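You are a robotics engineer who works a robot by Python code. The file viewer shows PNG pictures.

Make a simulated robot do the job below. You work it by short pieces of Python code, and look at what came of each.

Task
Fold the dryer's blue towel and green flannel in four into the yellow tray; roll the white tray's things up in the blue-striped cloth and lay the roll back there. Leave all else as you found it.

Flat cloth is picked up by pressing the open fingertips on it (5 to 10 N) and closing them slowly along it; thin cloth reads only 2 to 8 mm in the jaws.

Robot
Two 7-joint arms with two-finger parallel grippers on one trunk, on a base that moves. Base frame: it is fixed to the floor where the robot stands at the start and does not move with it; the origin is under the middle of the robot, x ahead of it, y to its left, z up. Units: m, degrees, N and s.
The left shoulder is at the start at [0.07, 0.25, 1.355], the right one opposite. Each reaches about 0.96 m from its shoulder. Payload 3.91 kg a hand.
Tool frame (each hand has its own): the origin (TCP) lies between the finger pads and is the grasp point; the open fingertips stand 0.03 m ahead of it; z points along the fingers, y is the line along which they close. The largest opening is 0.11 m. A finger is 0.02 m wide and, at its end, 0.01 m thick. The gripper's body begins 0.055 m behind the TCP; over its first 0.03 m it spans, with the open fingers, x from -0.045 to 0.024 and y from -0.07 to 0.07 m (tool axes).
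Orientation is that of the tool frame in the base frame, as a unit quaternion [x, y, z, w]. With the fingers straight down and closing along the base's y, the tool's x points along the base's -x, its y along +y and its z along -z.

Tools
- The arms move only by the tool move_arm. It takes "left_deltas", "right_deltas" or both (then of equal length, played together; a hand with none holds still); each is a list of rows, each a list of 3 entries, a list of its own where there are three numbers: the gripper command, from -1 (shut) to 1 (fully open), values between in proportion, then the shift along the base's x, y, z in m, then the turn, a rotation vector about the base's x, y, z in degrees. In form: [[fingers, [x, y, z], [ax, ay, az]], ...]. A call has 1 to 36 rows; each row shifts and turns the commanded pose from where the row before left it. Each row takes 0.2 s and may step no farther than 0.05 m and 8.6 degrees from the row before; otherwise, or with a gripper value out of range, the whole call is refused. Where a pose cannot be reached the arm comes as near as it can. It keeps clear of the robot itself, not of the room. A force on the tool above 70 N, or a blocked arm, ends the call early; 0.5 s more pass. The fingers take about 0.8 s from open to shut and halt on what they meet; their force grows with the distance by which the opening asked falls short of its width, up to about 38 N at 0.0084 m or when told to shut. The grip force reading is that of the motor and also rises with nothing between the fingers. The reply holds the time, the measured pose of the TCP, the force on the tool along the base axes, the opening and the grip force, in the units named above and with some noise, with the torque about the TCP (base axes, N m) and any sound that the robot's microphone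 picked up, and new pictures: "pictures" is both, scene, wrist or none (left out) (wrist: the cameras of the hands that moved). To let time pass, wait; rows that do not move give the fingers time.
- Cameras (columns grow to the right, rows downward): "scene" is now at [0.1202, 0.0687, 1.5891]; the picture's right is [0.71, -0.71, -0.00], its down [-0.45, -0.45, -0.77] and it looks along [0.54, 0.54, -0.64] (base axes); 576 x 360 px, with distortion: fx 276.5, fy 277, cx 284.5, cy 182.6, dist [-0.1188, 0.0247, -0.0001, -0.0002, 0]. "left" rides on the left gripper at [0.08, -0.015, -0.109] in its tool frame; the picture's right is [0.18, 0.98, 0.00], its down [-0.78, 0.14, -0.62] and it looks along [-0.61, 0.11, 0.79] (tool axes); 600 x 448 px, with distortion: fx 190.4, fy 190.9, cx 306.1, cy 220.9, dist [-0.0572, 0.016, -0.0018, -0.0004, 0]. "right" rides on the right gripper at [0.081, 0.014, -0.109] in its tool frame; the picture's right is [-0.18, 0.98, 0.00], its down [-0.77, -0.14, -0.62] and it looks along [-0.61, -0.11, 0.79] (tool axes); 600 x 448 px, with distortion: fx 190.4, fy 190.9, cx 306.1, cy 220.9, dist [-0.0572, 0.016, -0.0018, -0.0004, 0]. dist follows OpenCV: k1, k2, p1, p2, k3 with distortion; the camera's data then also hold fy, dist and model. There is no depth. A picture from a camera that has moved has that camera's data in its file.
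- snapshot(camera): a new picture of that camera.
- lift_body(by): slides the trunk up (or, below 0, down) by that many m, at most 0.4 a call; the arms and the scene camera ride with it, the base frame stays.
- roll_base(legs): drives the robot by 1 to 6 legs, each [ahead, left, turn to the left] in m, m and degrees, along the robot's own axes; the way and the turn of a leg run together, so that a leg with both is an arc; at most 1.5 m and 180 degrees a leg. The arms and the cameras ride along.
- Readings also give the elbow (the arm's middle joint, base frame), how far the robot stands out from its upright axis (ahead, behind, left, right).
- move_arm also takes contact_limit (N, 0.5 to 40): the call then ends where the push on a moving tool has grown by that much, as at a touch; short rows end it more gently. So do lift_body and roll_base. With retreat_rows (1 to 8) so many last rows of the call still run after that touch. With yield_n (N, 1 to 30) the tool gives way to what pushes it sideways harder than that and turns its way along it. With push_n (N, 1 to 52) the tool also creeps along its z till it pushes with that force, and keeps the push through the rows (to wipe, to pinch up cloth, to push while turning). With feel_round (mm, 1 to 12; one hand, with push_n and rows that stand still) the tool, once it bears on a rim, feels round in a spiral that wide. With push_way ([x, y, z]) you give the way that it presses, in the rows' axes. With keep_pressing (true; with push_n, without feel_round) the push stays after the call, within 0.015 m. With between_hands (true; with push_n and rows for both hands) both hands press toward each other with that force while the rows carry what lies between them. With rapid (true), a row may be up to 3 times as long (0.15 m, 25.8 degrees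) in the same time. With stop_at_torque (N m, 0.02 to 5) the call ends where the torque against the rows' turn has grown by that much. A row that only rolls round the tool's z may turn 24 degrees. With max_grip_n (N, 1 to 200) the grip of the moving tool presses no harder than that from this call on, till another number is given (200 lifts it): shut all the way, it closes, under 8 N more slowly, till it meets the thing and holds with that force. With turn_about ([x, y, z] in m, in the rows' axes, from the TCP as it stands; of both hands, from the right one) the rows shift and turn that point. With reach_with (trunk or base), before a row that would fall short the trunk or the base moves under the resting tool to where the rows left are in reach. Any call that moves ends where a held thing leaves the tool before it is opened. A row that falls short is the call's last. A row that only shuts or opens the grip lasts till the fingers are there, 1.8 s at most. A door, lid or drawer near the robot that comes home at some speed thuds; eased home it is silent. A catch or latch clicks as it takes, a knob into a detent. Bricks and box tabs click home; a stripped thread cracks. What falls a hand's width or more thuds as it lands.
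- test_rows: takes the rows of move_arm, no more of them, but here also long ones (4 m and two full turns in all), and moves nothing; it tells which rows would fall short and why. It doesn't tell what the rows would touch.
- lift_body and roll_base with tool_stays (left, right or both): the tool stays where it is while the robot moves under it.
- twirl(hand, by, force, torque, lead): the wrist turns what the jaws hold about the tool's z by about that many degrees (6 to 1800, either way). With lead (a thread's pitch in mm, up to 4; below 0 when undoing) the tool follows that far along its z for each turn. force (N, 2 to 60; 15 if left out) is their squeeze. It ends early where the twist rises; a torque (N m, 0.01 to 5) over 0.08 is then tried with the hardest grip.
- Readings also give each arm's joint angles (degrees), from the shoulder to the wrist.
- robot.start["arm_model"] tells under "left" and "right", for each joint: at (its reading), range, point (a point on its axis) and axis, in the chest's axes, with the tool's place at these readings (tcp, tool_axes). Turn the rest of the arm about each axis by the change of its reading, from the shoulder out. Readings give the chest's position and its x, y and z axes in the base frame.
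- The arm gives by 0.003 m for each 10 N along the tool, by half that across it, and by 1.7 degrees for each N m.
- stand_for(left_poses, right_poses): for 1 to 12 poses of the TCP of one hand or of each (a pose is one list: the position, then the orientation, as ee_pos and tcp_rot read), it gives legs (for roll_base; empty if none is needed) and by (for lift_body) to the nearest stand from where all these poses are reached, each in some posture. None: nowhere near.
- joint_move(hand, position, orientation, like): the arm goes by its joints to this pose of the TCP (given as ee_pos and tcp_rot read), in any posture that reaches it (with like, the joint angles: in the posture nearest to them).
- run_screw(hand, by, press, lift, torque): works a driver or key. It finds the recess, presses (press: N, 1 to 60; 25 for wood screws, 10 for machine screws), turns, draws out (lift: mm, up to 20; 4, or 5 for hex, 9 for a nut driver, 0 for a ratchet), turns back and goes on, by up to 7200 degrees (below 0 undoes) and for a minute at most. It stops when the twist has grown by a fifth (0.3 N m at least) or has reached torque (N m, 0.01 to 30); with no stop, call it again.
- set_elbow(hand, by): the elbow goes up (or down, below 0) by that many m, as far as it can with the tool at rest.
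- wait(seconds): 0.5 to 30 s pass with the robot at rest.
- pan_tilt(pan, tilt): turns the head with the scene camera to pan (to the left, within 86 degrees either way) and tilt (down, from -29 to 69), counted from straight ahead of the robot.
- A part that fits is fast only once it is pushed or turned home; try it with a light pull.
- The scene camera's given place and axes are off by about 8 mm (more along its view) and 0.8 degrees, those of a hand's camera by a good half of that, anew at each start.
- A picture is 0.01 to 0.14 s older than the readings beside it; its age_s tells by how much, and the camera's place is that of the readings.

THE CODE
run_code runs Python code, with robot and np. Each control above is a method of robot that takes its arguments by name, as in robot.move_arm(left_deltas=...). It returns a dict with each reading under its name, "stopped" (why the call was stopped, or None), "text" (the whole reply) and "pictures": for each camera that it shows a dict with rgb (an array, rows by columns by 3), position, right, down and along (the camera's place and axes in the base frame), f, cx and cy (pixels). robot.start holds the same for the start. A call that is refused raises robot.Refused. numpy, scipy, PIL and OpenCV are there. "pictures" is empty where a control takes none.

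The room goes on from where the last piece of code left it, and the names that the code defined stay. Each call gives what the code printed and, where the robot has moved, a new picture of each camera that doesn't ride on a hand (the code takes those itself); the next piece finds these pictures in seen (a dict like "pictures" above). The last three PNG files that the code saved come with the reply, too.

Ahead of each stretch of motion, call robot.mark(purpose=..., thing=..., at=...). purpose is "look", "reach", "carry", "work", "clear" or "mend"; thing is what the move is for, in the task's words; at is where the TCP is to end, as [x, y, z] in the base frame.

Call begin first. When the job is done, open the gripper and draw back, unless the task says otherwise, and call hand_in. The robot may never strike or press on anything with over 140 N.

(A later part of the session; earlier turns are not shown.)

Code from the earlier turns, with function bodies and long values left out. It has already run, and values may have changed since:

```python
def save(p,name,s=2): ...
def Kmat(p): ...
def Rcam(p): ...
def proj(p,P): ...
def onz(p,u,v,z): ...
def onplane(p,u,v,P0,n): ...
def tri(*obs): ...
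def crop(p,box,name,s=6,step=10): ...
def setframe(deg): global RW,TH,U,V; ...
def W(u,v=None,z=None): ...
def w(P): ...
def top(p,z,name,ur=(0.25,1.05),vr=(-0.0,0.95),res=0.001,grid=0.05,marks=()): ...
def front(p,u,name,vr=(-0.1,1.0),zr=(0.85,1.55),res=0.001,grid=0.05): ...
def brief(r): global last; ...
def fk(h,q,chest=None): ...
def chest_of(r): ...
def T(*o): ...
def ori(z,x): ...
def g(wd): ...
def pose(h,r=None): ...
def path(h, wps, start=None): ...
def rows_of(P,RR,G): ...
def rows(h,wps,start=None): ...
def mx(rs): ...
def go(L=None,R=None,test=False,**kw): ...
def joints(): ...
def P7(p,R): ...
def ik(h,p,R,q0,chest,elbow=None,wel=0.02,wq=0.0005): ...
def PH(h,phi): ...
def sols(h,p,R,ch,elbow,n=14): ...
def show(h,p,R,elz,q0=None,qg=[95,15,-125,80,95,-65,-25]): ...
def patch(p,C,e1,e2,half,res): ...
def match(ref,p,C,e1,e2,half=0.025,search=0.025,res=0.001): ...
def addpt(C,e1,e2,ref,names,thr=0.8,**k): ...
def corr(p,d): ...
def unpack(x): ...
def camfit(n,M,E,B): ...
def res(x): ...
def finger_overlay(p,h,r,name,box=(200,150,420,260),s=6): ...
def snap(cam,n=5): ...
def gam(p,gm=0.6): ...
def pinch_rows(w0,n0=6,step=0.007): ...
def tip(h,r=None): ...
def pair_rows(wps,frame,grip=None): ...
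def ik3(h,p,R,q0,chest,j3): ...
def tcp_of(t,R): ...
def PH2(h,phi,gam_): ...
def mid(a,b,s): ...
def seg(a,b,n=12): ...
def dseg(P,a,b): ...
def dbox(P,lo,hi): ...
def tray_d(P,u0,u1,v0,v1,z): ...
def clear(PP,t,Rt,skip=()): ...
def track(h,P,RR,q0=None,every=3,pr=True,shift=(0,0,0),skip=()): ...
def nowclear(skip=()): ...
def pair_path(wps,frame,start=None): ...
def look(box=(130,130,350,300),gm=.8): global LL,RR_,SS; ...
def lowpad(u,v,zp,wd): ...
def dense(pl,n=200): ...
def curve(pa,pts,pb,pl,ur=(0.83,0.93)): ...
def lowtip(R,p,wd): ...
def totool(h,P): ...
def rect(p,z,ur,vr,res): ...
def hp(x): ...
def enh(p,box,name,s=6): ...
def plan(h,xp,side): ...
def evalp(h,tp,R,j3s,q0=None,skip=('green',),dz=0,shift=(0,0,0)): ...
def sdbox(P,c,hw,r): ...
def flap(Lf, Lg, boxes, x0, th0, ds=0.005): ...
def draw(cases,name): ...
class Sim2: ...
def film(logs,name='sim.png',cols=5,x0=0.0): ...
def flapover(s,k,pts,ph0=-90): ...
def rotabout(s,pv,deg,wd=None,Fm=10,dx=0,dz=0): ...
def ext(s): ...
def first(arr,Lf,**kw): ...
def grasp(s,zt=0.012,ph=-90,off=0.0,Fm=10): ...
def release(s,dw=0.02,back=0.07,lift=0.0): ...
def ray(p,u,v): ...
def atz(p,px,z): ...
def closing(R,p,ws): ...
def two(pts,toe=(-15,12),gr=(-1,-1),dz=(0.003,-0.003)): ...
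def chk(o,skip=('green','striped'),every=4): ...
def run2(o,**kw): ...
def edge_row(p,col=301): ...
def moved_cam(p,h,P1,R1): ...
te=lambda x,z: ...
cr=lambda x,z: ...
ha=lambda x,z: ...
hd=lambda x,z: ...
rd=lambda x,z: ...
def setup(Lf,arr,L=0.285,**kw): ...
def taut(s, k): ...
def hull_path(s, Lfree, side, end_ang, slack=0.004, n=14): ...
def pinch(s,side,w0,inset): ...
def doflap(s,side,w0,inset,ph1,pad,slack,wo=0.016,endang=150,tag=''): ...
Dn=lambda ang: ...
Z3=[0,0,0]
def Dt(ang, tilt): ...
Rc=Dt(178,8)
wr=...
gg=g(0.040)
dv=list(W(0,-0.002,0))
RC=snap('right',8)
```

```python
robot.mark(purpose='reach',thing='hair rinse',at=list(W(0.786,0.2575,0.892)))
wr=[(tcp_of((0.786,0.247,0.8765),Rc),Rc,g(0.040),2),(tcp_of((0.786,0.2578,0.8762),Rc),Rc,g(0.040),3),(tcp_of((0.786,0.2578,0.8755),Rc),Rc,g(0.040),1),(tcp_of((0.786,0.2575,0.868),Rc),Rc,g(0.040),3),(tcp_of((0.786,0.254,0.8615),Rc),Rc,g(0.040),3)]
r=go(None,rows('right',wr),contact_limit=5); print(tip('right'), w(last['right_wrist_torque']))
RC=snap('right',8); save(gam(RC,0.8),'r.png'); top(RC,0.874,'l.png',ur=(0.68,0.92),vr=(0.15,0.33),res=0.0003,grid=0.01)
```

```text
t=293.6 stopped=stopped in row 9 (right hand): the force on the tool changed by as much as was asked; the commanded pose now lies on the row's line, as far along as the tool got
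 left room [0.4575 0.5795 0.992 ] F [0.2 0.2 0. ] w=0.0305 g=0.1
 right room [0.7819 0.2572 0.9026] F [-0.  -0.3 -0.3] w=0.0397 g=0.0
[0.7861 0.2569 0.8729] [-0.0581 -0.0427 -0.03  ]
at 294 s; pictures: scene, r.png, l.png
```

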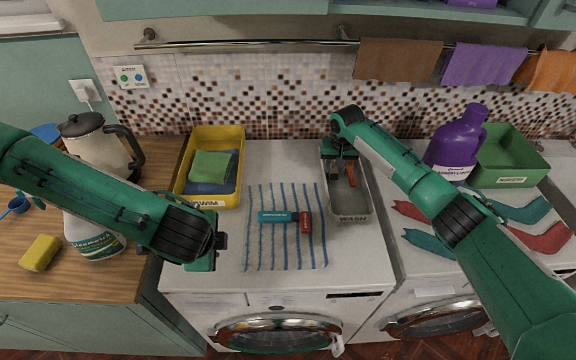

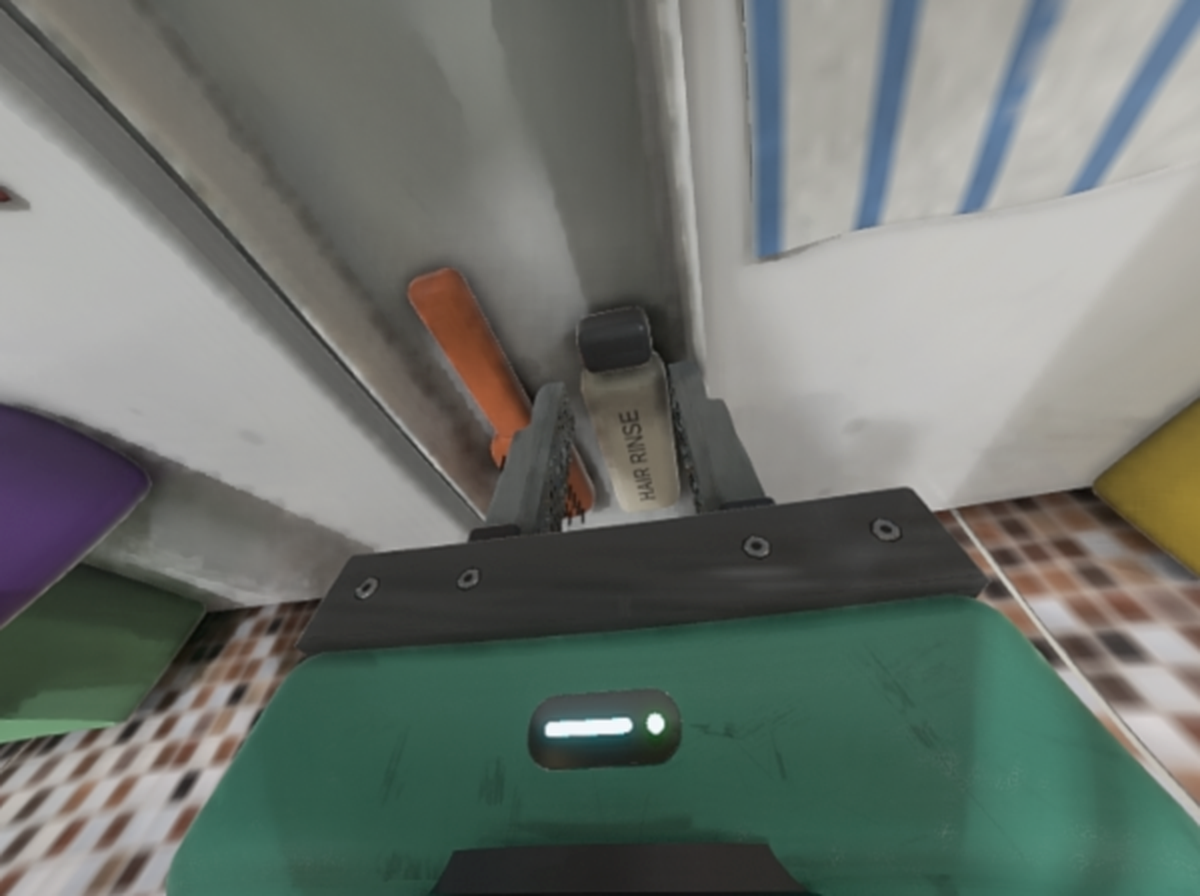

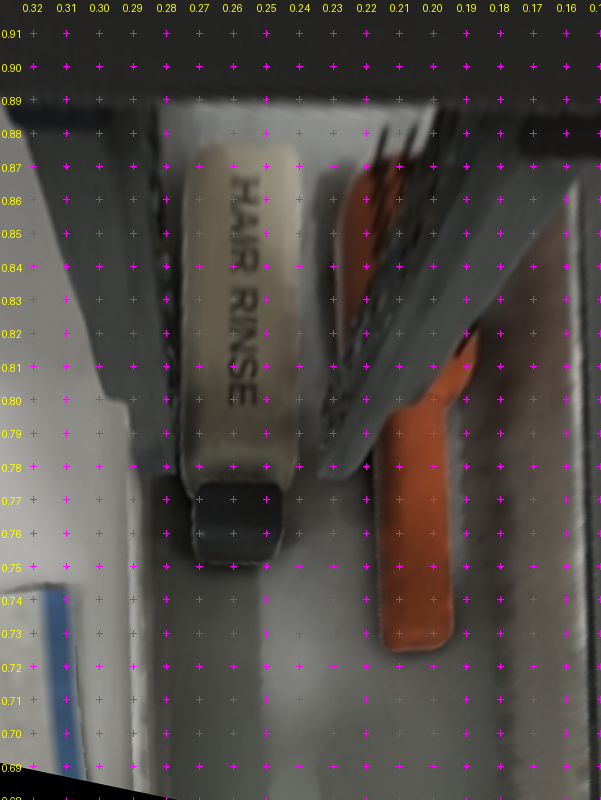

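```python
def ft(r): return w(r['right_wrist_force']), w(r['right_wrist_torque'])
r=robot.wait(seconds=0.5); F0,T0=ft(r); print(F0,T0)
r=go(None,[[gg,Z3,Z3]]*5,push_n=6); F1,T1=ft(r); print(tip('right'),F1-F0,T1-T0)
dF=F1-F0; dT=T1-T0
print('contact offset u,v',(-(dT[1]+0.03*dF[0])/dF[2]),(dT[0]-0.03*dF[1])/dF[2])
RC=snap('right',8); crop(gam(RC,0.8),(230,130,390,270),'r.png',7,10)
```

```text
[-0.3589 -0.4014 -0.4   ] [-0.0487 -0.0461 -0.02  ]
t=295.5 stopped=None
 left room [0.4574 0.5794 0.992 ] F [ 0.1 -0.  -0.2] w=0.0305 g=0.0
 right room [0.7826 0.2571 0.895 ] F [-0.2 -1.   1. ] w=0.0397 g=0.2
[0.7869 0.2569 0.8653] [ 0.1109 -0.5725  1.4   ] [0.0453 0.0367 0.02  ]
contact offset u,v -0.028607827269081076 0.044618111708271666
at 295 s; pictures: scene, r.png
```

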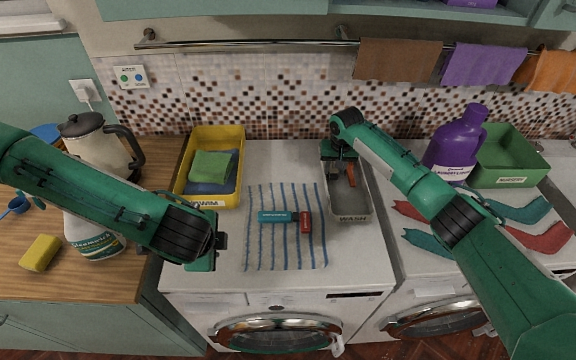

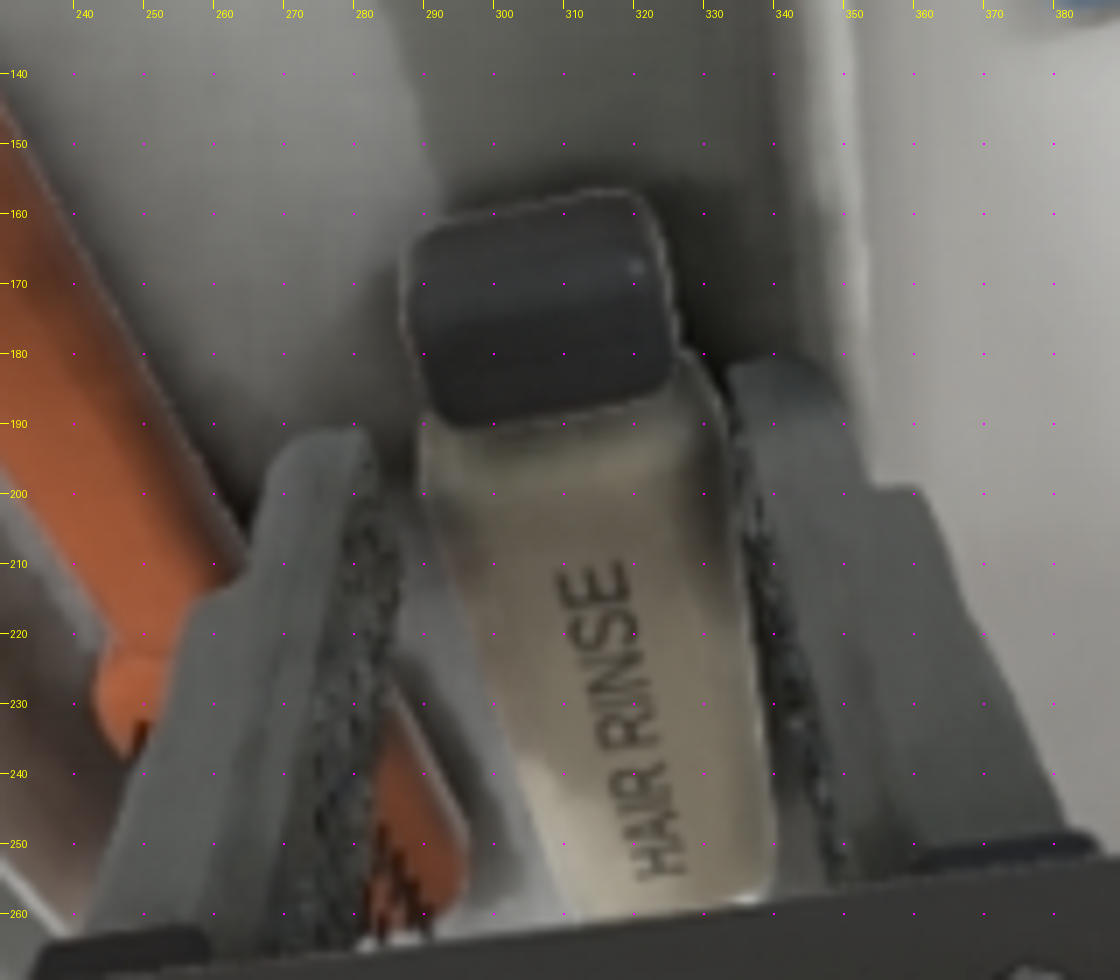

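```python
r=go(None,rows('right',[(tcp_of((0.787,0.2555,0.8595),Rc),Rc,g(0.040),3)]),contact_limit=6); print(tip('right'))
r=go(None,[[-1,Z3,Z3]],max_grip_n=15)
tp=tip('right')
robot.mark(purpose='carry',thing='hair rinse',at=list(W(0.563,0.41,0.89)))
r=go(None,rows('right',[(tcp_of(tp+[-0.002,-0.002,0.012],Rc),Rc,-1,2),(tcp_of(tp+[-0.012,0.0,0.05],Rc),Rc,-1,3)]))
RC=snap('right',8); save(gam(RC,0.8),'r.png'); top(RC,0.8735+0.05,'l.png',ur=(0.68,0.92),vr=(0.17,0.33),res=0.0003,grid=0.01); print(tip('right'))
```

```text
t=296.4 stopped=None
 left room [0.4574 0.5797 0.992 ] F [ 0.1 -0.  -0.2] w=0.0305 g=0.0
 right room [0.7831 0.2564 0.889 ] F [-0.1  0.5  0.9] w=0.0397 g=0.3
[0.7873 0.2562 0.8593]
t=297.0 stopped=None
 left room [0.4574 0.5795 0.9921] F [ 0.1  0.2 -0.1] w=0.0305 g=0.0
 right room [0.7832 0.2564 0.8888] F [-0.6 -0.3  0.7] w=0.0359 g=13.3
t=299.0 stopped=None
 left room [0.4574 0.5795 0.992 ] F [ 0.2  0.2 -0.2] w=0.0305 g=0.1
 right room [0.771  0.2567 0.9387] F [-0.4 -0.1 -0.5] w=0.0359 g=13.1
[0.7751 0.2566 0.909 ]
at 299 s; pictures: scene, r.png, l.png
```

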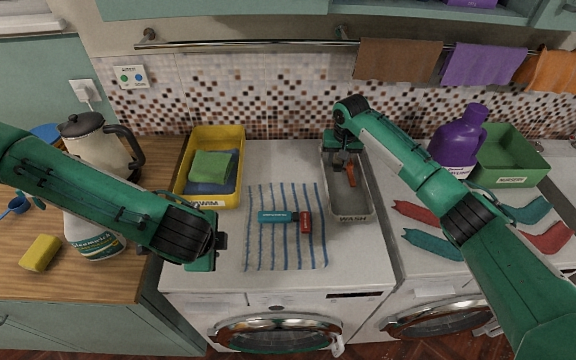

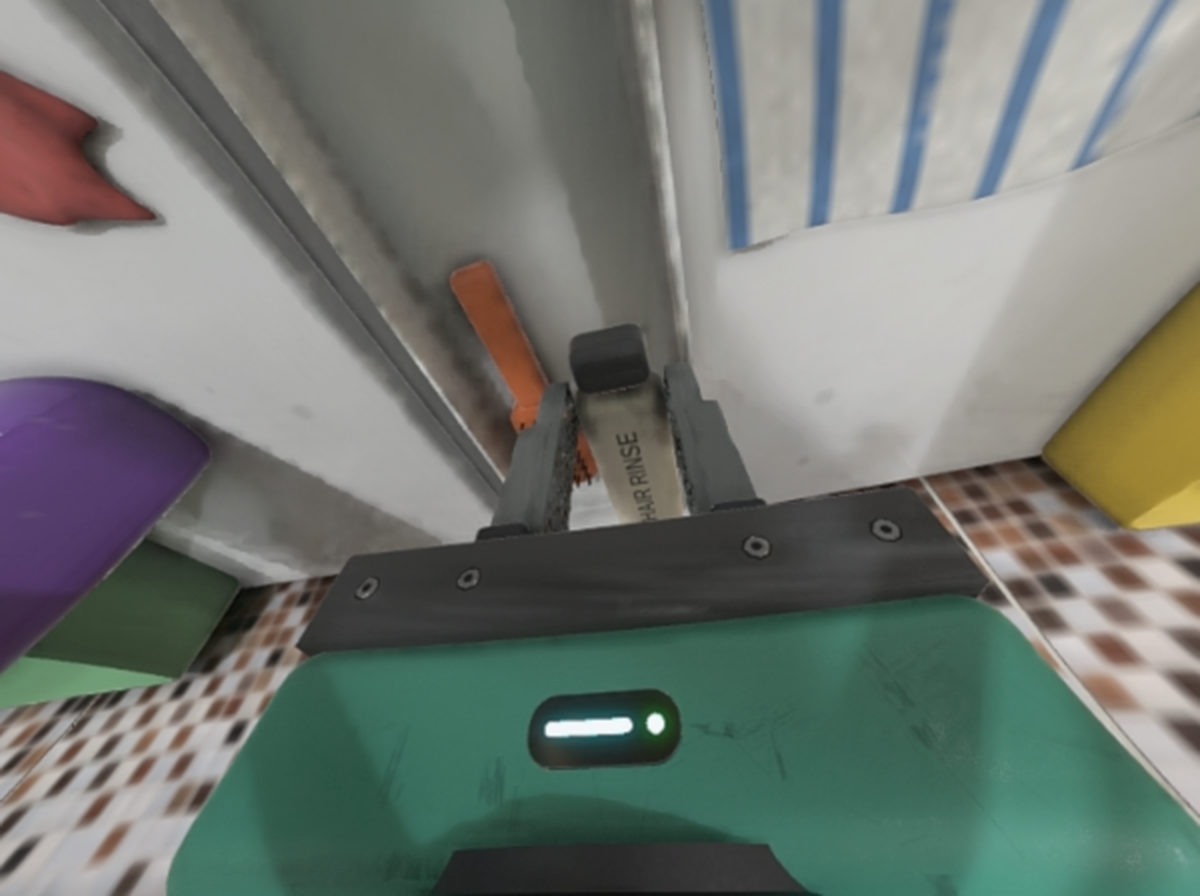

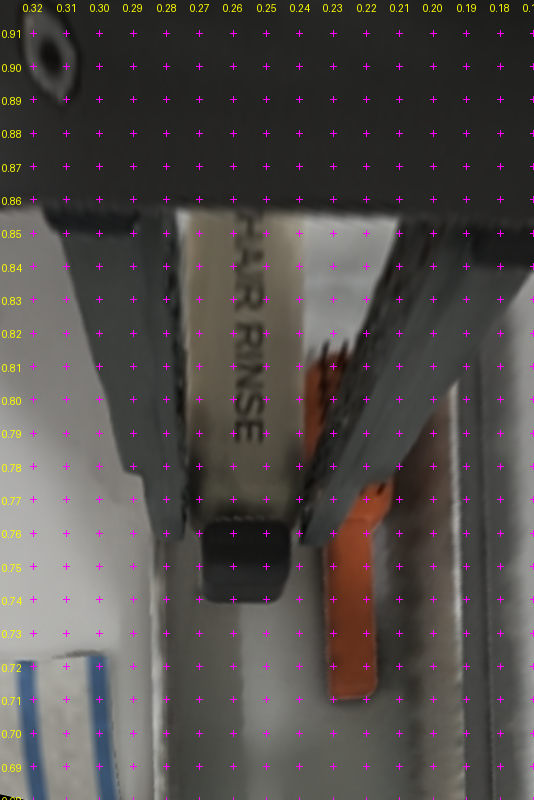

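```python
Rc2=Dt(268.5,8)
wr=[(tcp_of((0.70,0.31,0.925),Dt(212,8)),Dt(212,8),-1,6),(tcp_of((0.58,0.395,0.915),Dt(260,8)),Dt(260,8),-1,9),(tcp_of((0.563,0.408,0.882),Rc2),Rc2,-1,4)]
track('right',*path('right',wr)[:2],skip=('green','striped'),every=6)
r=go(None,rows('right',wr)); joints(); print(tip('right'))
RC=snap('right',8); save(gam(RC,0.8),'r.png'); top(RC,0.873,'l.png',ur=(0.48,0.72),vr=(0.30,0.54),res=0.0003,grid=0.01)
```

```text
right 6 [ 57  23 -59  81  55 -92  14] 0.000 el [0.41 0.04 1.09] [(0.124, 'body', 'white'), (0.139, 'cam', 'white')]
right 12 [ 55  23 -65  94  59 -93  -4] 0.000 el [0.4  0.04 1.08] [(0.121, 'body', 'white'), (0.14, 'cam', 'white')]
right 18 [ 54  22 -70  97  60 -91 -20] 0.000 el [0.4  0.05 1.07] [(0.115, 'cam', 'white'), (0.119, 'body', 'white')]
right 19 [ 54  22 -71  96  60 -90 -22] 0.000 el [0.4  0.05 1.07] [(0.105, 'cam', 'white'), (0.113, 'body', 'dryer')]
  worst (0.105, 'cam', 'white')
t=303.9 stopped=None
 left room [0.4575 0.5797 0.992 ] F [ 0.2 -0.1 -0.1] w=0.0305 g=0.0
 right room [0.5633 0.4034 0.9125] F [-0.2  0.1 -0.5] w=0.0359 g=12.9
left [99.7, 37.3, -125.5, 137.0, 46.4, -71.8, 21.9] elbow [0.4208 0.9077 1.331 ]
right [53.2, 22.0, -70.1, 96.9, 59.9, -89.8, -22.3] elbow [0.3947 0.0458 1.0661]
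chest [0.0262 0.4327 1.2866]
[0.5633 0.4076 0.8828]
at 304 s; pictures: scene, r.png, l.png
```

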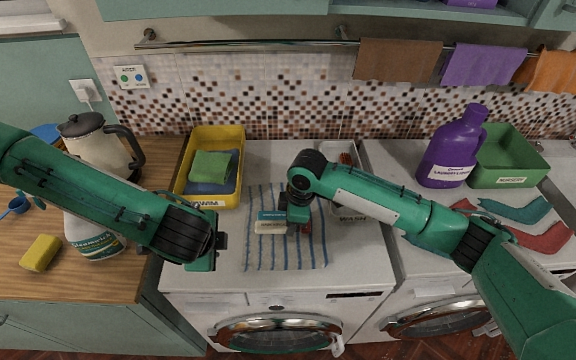

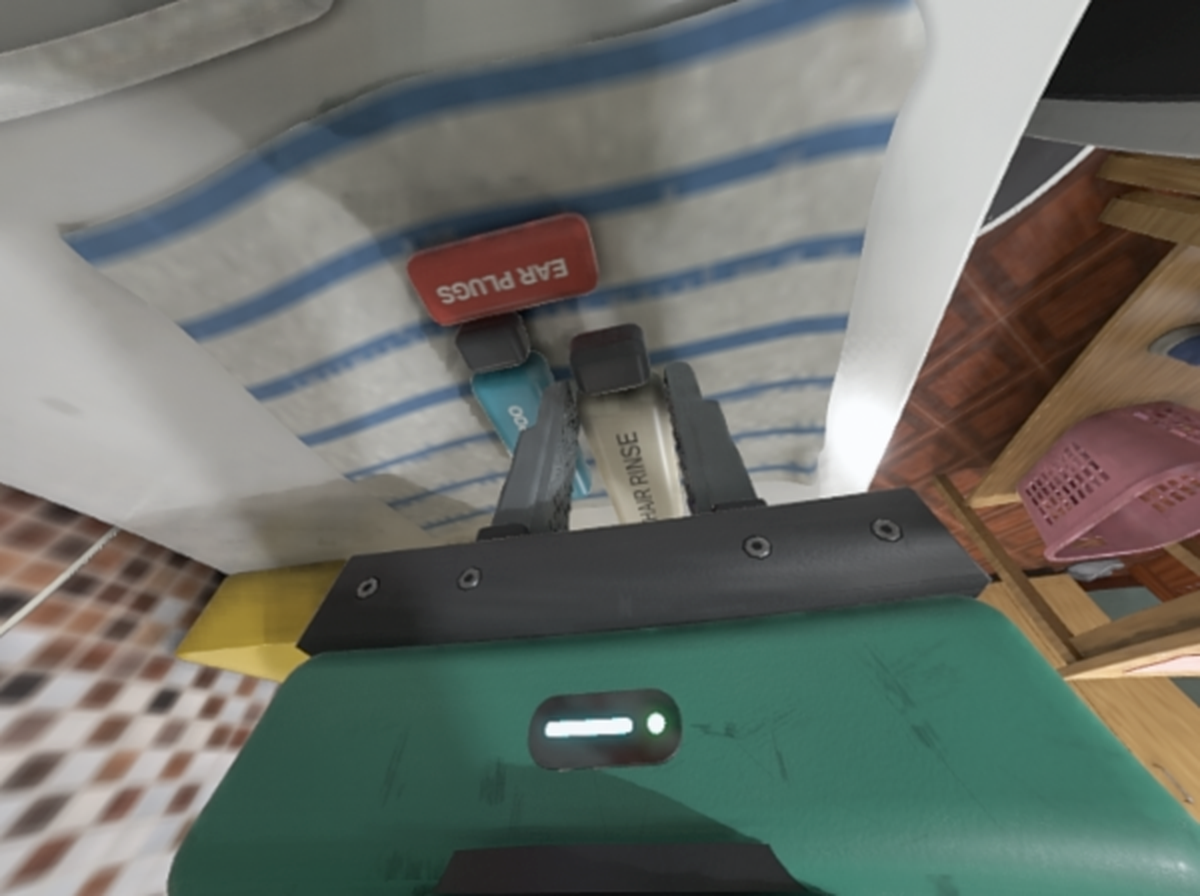

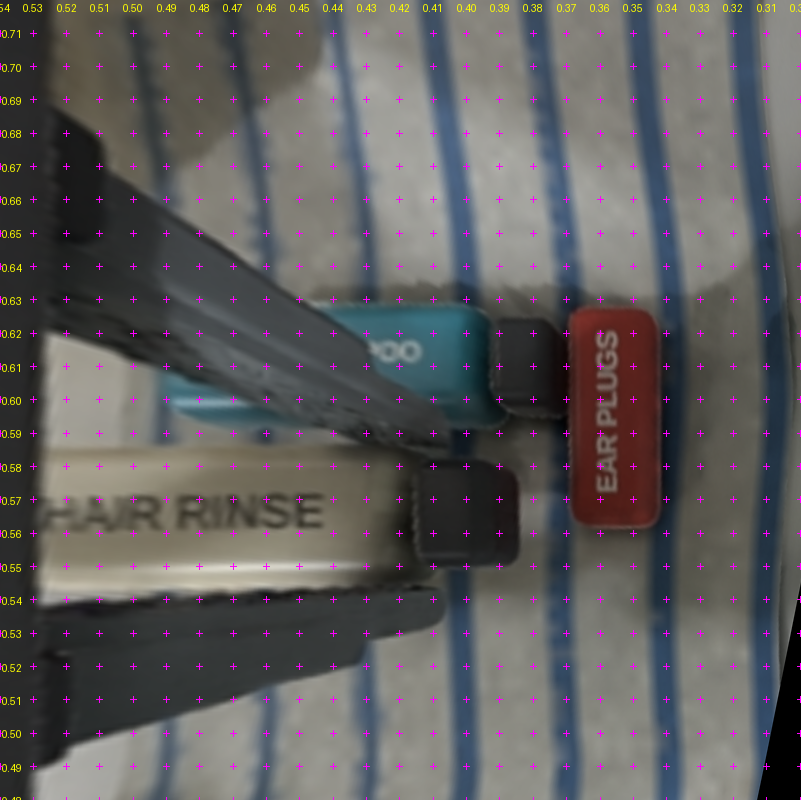

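```python
r=go(None,rows('right',[(tcp_of((0.5612,0.4052,0.874),Rc2),Rc2,-1,2),(tcp_of((0.5612,0.4052,0.856),Rc2),Rc2,-1,4)]),contact_limit=3); tp=tip('right'); print(tp)
robot.mark(purpose='work',thing='hair rinse and swim shampoo',at=list(W(0.587,0.44,0.889)))
wr=[(tcp_of(tp+[-0.001,0,0.001],Rc2),Rc2,g(0.041),2),(tcp_of(tp+[-0.001,0.002,0.027],Rc2),Rc2,g(0.042),3),(tcp_of((0.58,0.432,0.89),Dn(270)),Dn(270),g(0.095),4),(tcp_of((0.5865,0.44,0.881),Dn(270)),Dn(270),g(0.10),2)]
r=go(None,rows('right',wr)); print(tip('right'))
RC=snap('right',8); save(gam(RC,0.8),'r.png'); top(RC,0.873,'l.png',ur=(0.48,0.72),vr=(0.30,0.54),res=0.0003,grid=0.01)
```

```text
t=305.5 stopped=None
 left room [0.4575 0.5797 0.992 ] F [ 0.3 -0.1 -0.1] w=0.0305 g=0.1
 right room [0.5606 0.4014 0.8858] F [-0.2 -0.2  0.4] w=0.0359 g=12.7
[0.5609 0.4056 0.8561]
t=308.0 stopped=None
 left room [0.4575 0.58   0.9919] F [ 0.4  0.1 -0.1] w=0.0305 g=0.1
 right room [0.587  0.4406 0.9103] F [-0.4  0.1  0. ] w=0.1002 g=0.0
[0.5869 0.4405 0.8803]
at 308 s; pictures: scene, r.png, l.png
```

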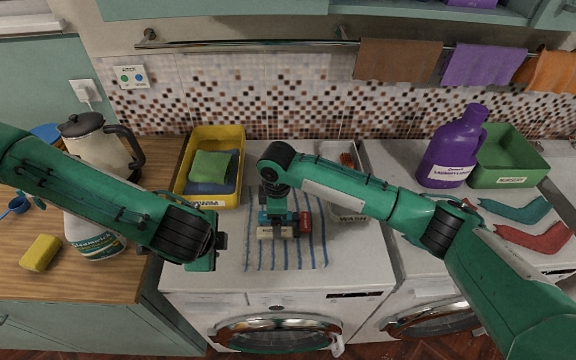

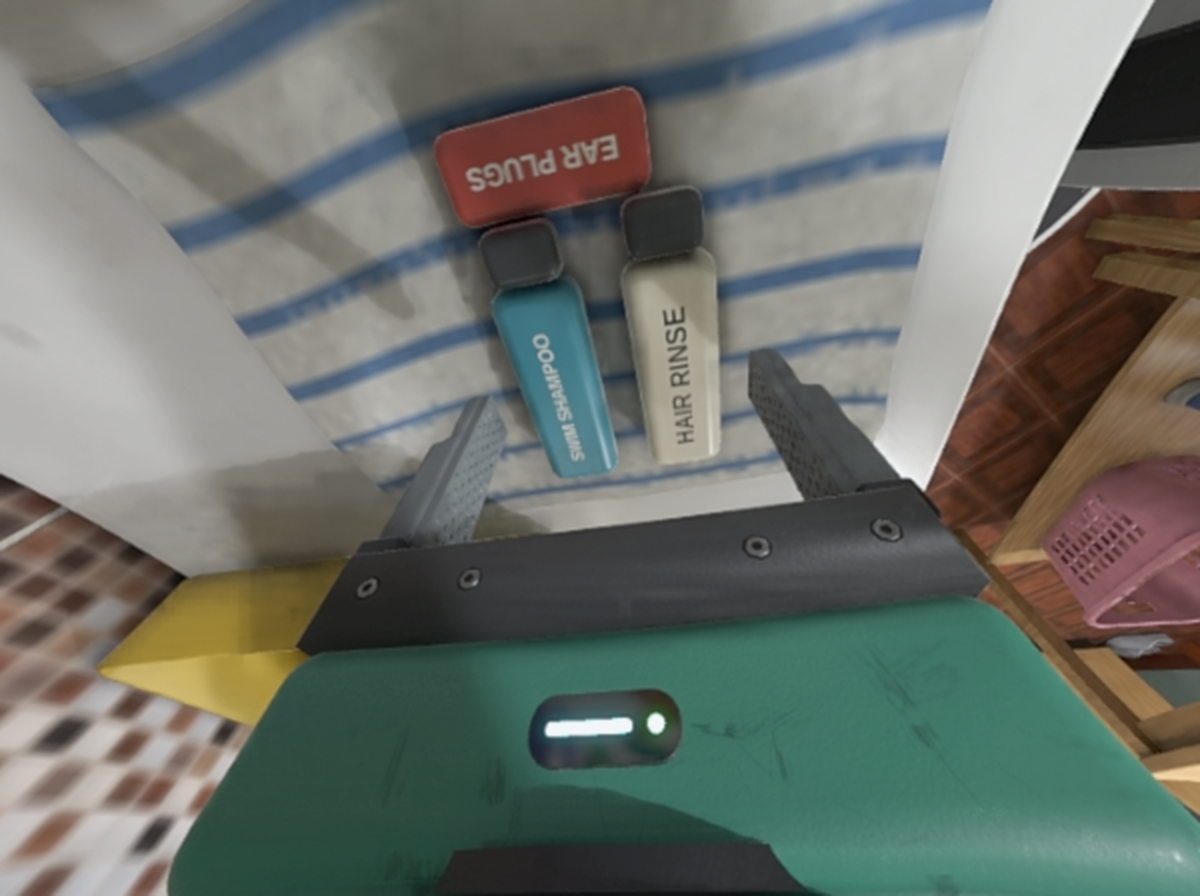

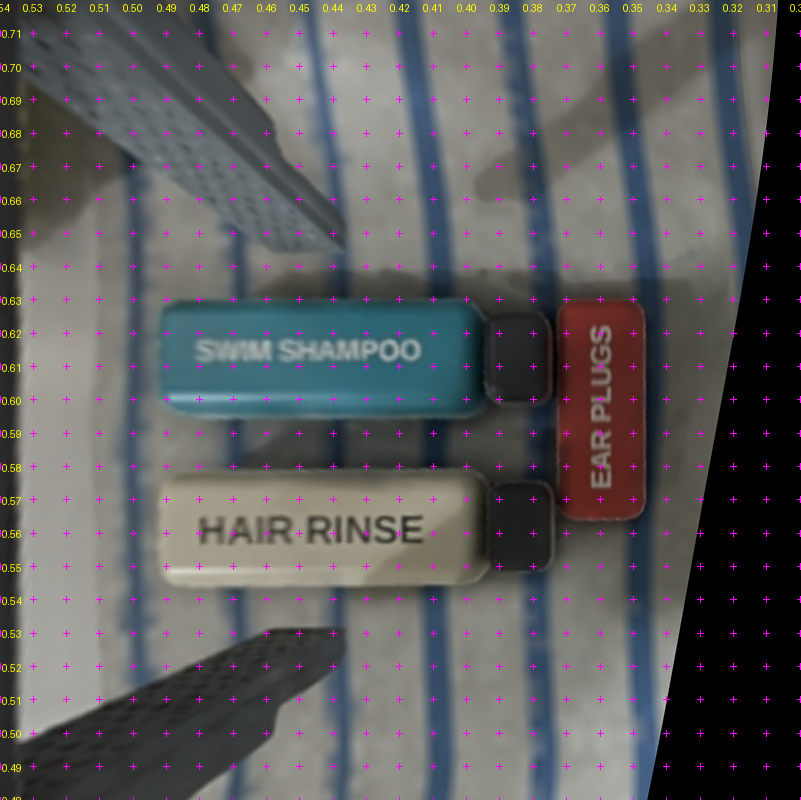

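```python
wr=[(tcp_of((0.5868,0.437,0.859),Dn(270)),Dn(270),g(0.098),3),(tcp_of((0.588,0.437,0.859),Dn(270)),Dn(270),g(0.087),2),(tcp_of((0.5965,0.437,0.859),Dn(270)),Dn(270),g(0.069),4),(tcp_of((0.5965,0.437,0.859),Dn(270)),Dn(270),g(0.066),1)]
r=go(None,rows('right',wr),max_grip_n=9); print(tip('right'))
RC=snap('right',8); save(gam(RC,0.8),'r.png'); top(RC,0.873,'l.png',ur=(0.48,0.72),vr=(0.30,0.54),res=0.0003,grid=0.01)
```

```text
t=315.6 stopped=None
 left room [0.4574 0.5799 0.9919] F [ 0.4  0.2 -0.1] w=0.0305 g=0.1
 right room [0.5961 0.4364 0.8893] F [ 0.   0.  -0.1] w=0.0716 g=11.0
[0.5961 0.4364 0.8593]
at 316 s; pictures: scene, r.png, l.png
```

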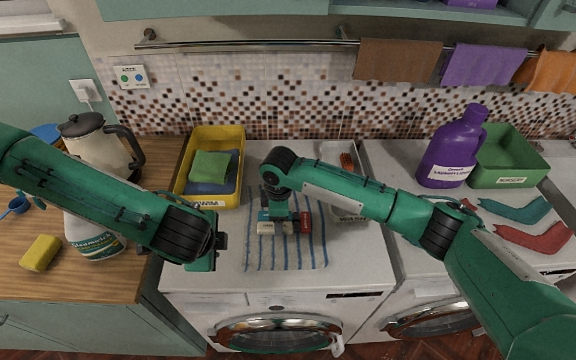

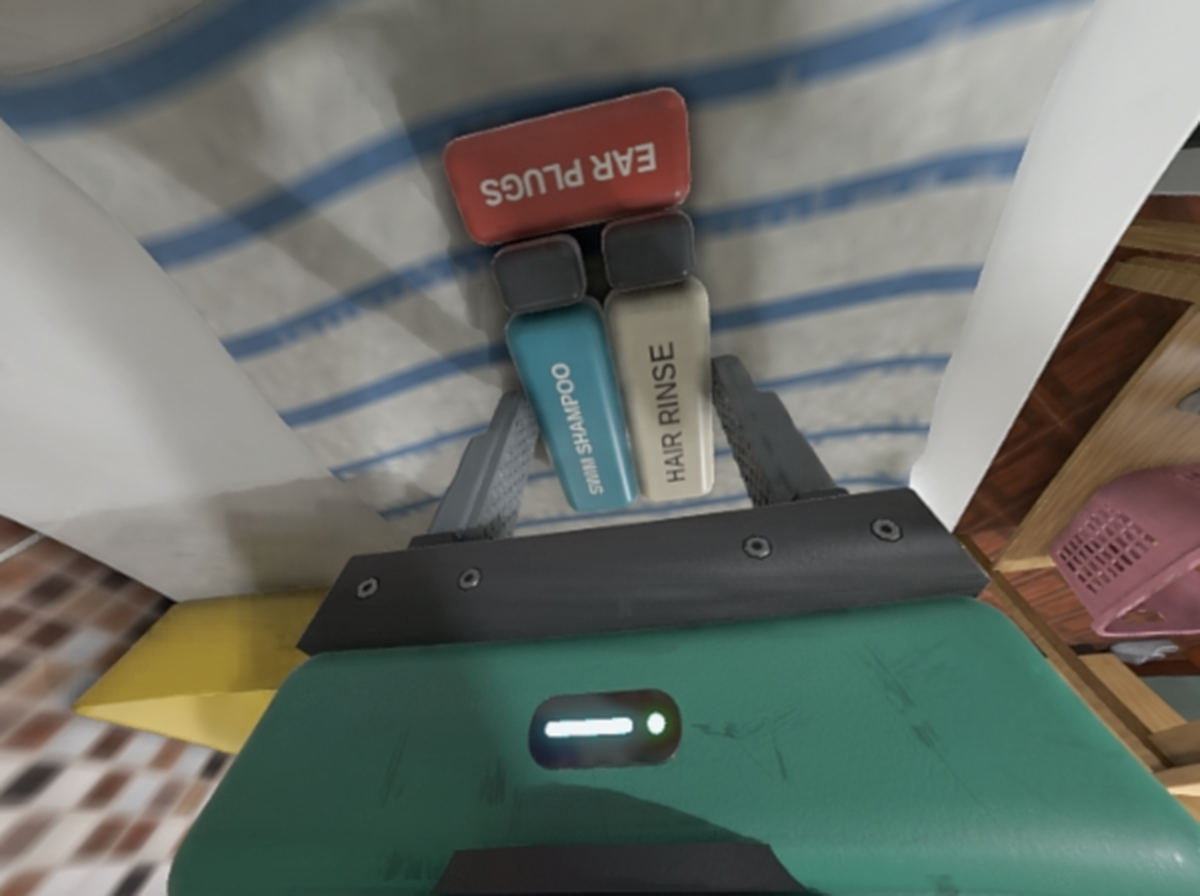

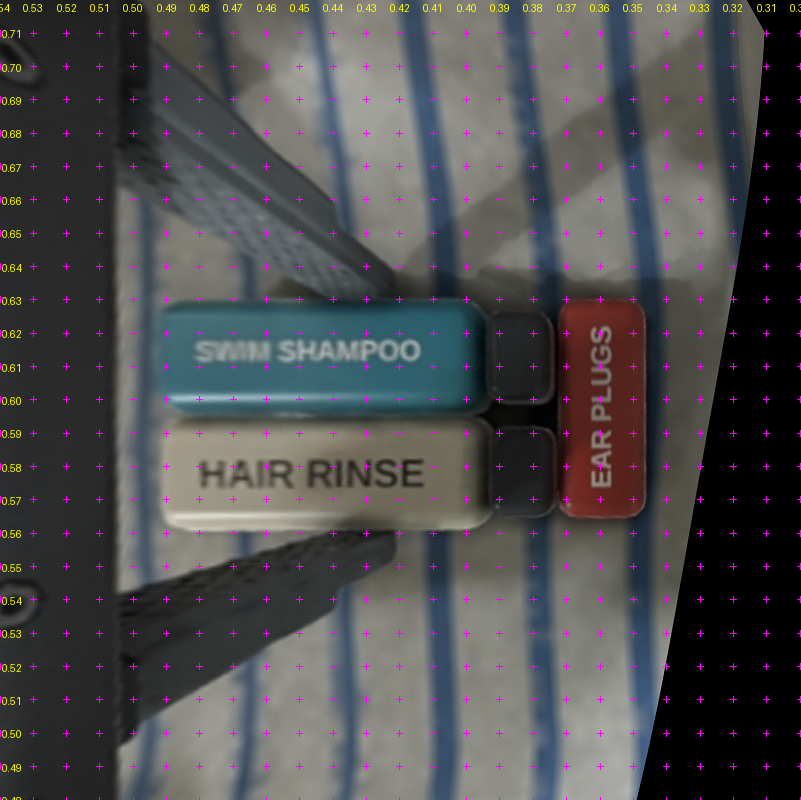

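```python
robot.mark(purpose='reach',thing='brush',at=list(W(0.789,0.2045,0.887)))
p=pose('right')[0]; Rb=Dn(181)
wr=[(p+[0,0,0.002],Dn(270),g(0.084),2),(p+[0,0,0.04],Dn(270),g(0.08),3),((0.69,0.32,0.95),Dn(228),g(0.05),7),((0.789,0.2045,0.915),Rb,g(0.038),9)]
track('right',*path('right',wr)[:2],skip=('green','striped'),every=7)
r=go(None,rows('right',wr),max_grip_n=200); joints()
RC=snap('right',8); save(gam(RC,0.8),'r.png'); top(RC,0.865,'l.png',ur=(0.68,0.92),vr=(0.14,0.30),res=0.0003,grid=0.01)
```

```text
right 7 [ 59  14 -71  85  59 -97 -14] 0.000 el [0.43 0.1  1.09] [(0.126, 'body', 'yellow'), (0.143, 'cam', 'white')]
right 14 [ 61  20 -62  71  59 -96   4] 0.000 el [0.43 0.06 1.11] [(0.121, 'body', 'white'), (0.141, 'neck', 'white')]
right 21 [ 63  17 -57  47  55 -89  21] 0.000 el [0.44 0.08 1.12] [(0.088, 'body', 'white'), (0.115, 'fore', 'rail')]
  worst (0.083, 'body', 'yellow')
t=320.4 stopped=None
 left room [0.4572 0.5794 0.9922] F [ 0.4  0.1 -0.2] w=0.0305 g=0.1
 right room [0.7888 0.2038 0.9152] F [-0.4  0.4  0.1] w=0.0375 g=0.0
left [99.8, 37.3, -125.5, 137.2, 46.5, -71.9, 22.0] elbow [0.4207 0.9077 1.33  ]
right [62.8, 17.5, -56.1, 49.2, 54.4, -89.7, 22.1] elbow [0.4363 0.0733 1.119 ]
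chest [0.0267 0.4325 1.2855]
at 320 s; pictures: scene, r.png, l.png
```

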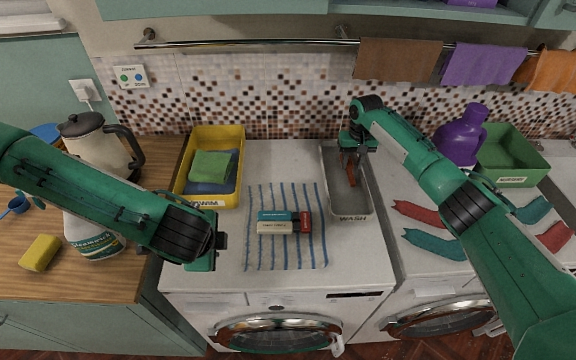

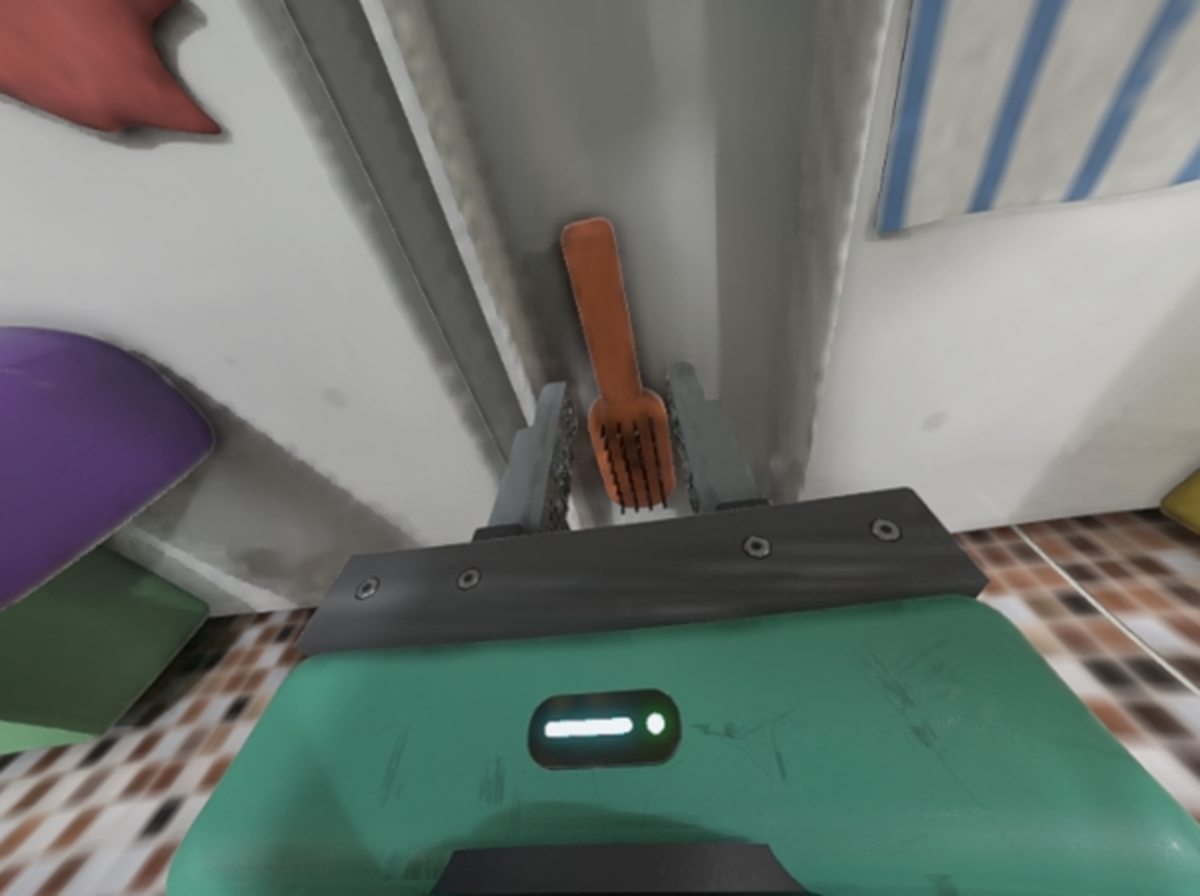

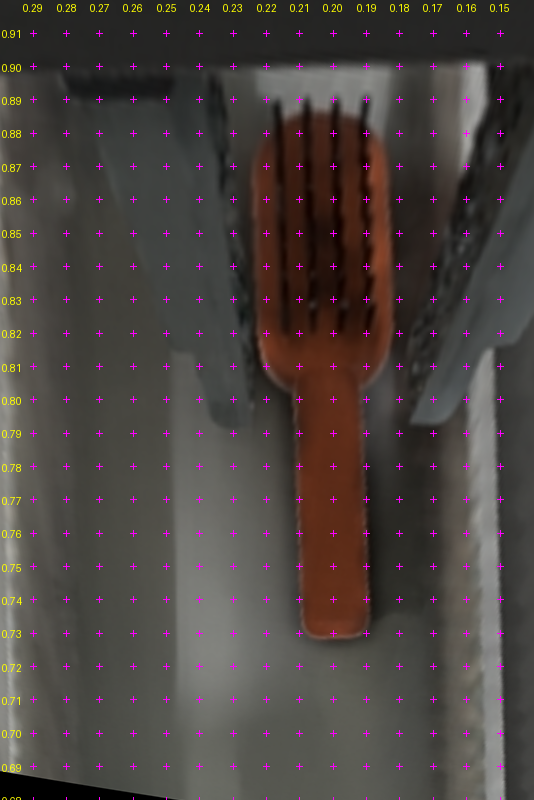

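```python
Rb=Dn(182)
r=go(None,rows('right',[((0.791,0.202,0.905),Rb,g(0.046),2),((0.791,0.202,0.8865),Rb,g(0.046),4)]),contact_limit=3)
if r['stopped'] is None: r=go(None,[[-1,Z3,Z3]],max_grip_n=12)
RC=snap('right',8); save(gam(RC,0.8),'r.png')
```

```text
t=322.0 stopped=None
 left room [0.4575 0.5795 0.992 ] F [ 0.4  0.1 -0.2] w=0.0305 g=0.1
 right room [0.7917 0.2028 0.8855] F [-0.4  0.1  0.1] w=0.0456 g=0.2
t=324.2 stopped=None
 left room [0.4574 0.5795 0.9921] F [ 0.4 -0.1 -0.2] w=0.0305 g=0.1
 right room [0.792  0.2027 0.8857] F [-0.4  0.   0. ] w=0.0194 g=10.4
at 324 s; pictures: scene, r.png
```

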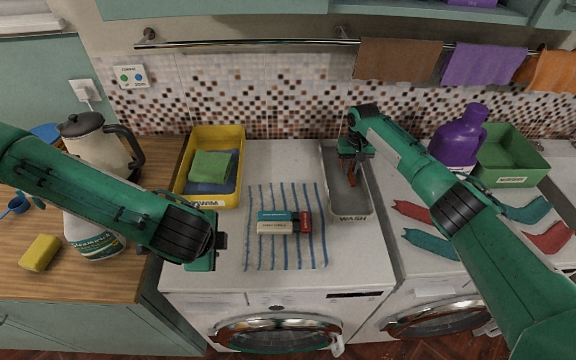

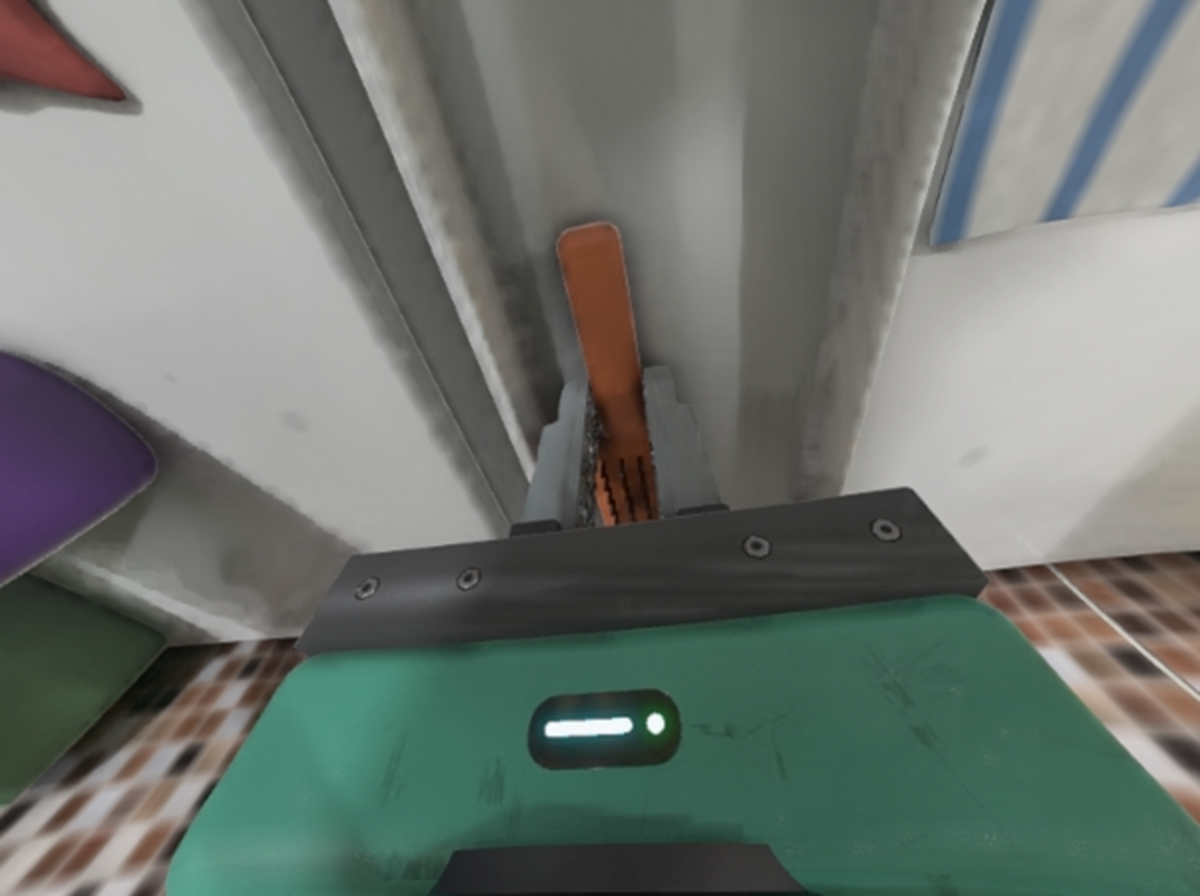

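```python
robot.mark(purpose='carry',thing='brush',at=list(W(0.5955,0.402,0.906)))
wr=[((0.788,0.204,0.935),Rb,-1,4),((0.71,0.28,0.96),Dn(215),-1,6),((0.605,0.39,0.945),Dn(263),-1,9),((0.5955,0.402,0.918),Dn(270),-1,4)]
track('right',*path('right',wr)[:2],skip=('green','striped'),every=6)
r=go(None,rows('right',wr))
RC=snap('right',8); save(gam(RC,0.8),'r.png'); top(RC,0.885,'l.png',ur=(0.48,0.72),vr=(0.28,0.54),res=0.0003,grid=0.01)
crop(gam(snap('scene',4),0.8),(230,170,350,280),'s.png',8,10)
```

```text
right 6 [ 63  19 -57  56  56 -94  15] 0.000 el [0.44 0.06 1.12] [(0.101, 'fore', 'rail'), (0.104, 'neck', 'rail')]
right 12 [ 60  21 -62  79  59 -99   2] 0.000 el [0.42 0.05 1.1 ] [(0.132, 'body', 'white'), (0.153, 'neck', 'white')]
right 18 [ 59  18 -69  89  60 -99 -16] 0.000 el [0.42 0.07 1.09] [(0.133, 'body', 'white'), (0.146, 'cam', 'white')]
right 23 [ 58  17 -72  89  59 -95 -26] 0.000 el [0.42 0.08 1.08] [(0.118, 'cam', 'white'), (0.123, 'body', 'dryer')]
  worst (0.074, 'body', 'white')
t=329.3 stopped=None
 left room [0.4575 0.5798 0.992 ] F [ 0.4  0.1 -0.2] w=0.0305 g=0.0
 right room [0.5953 0.4025 0.9188] F [-0.2  0.2 -0.3] w=0.0192 g=9.8
at 329 s; pictures: scene, r.png, l.png, s.png
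```

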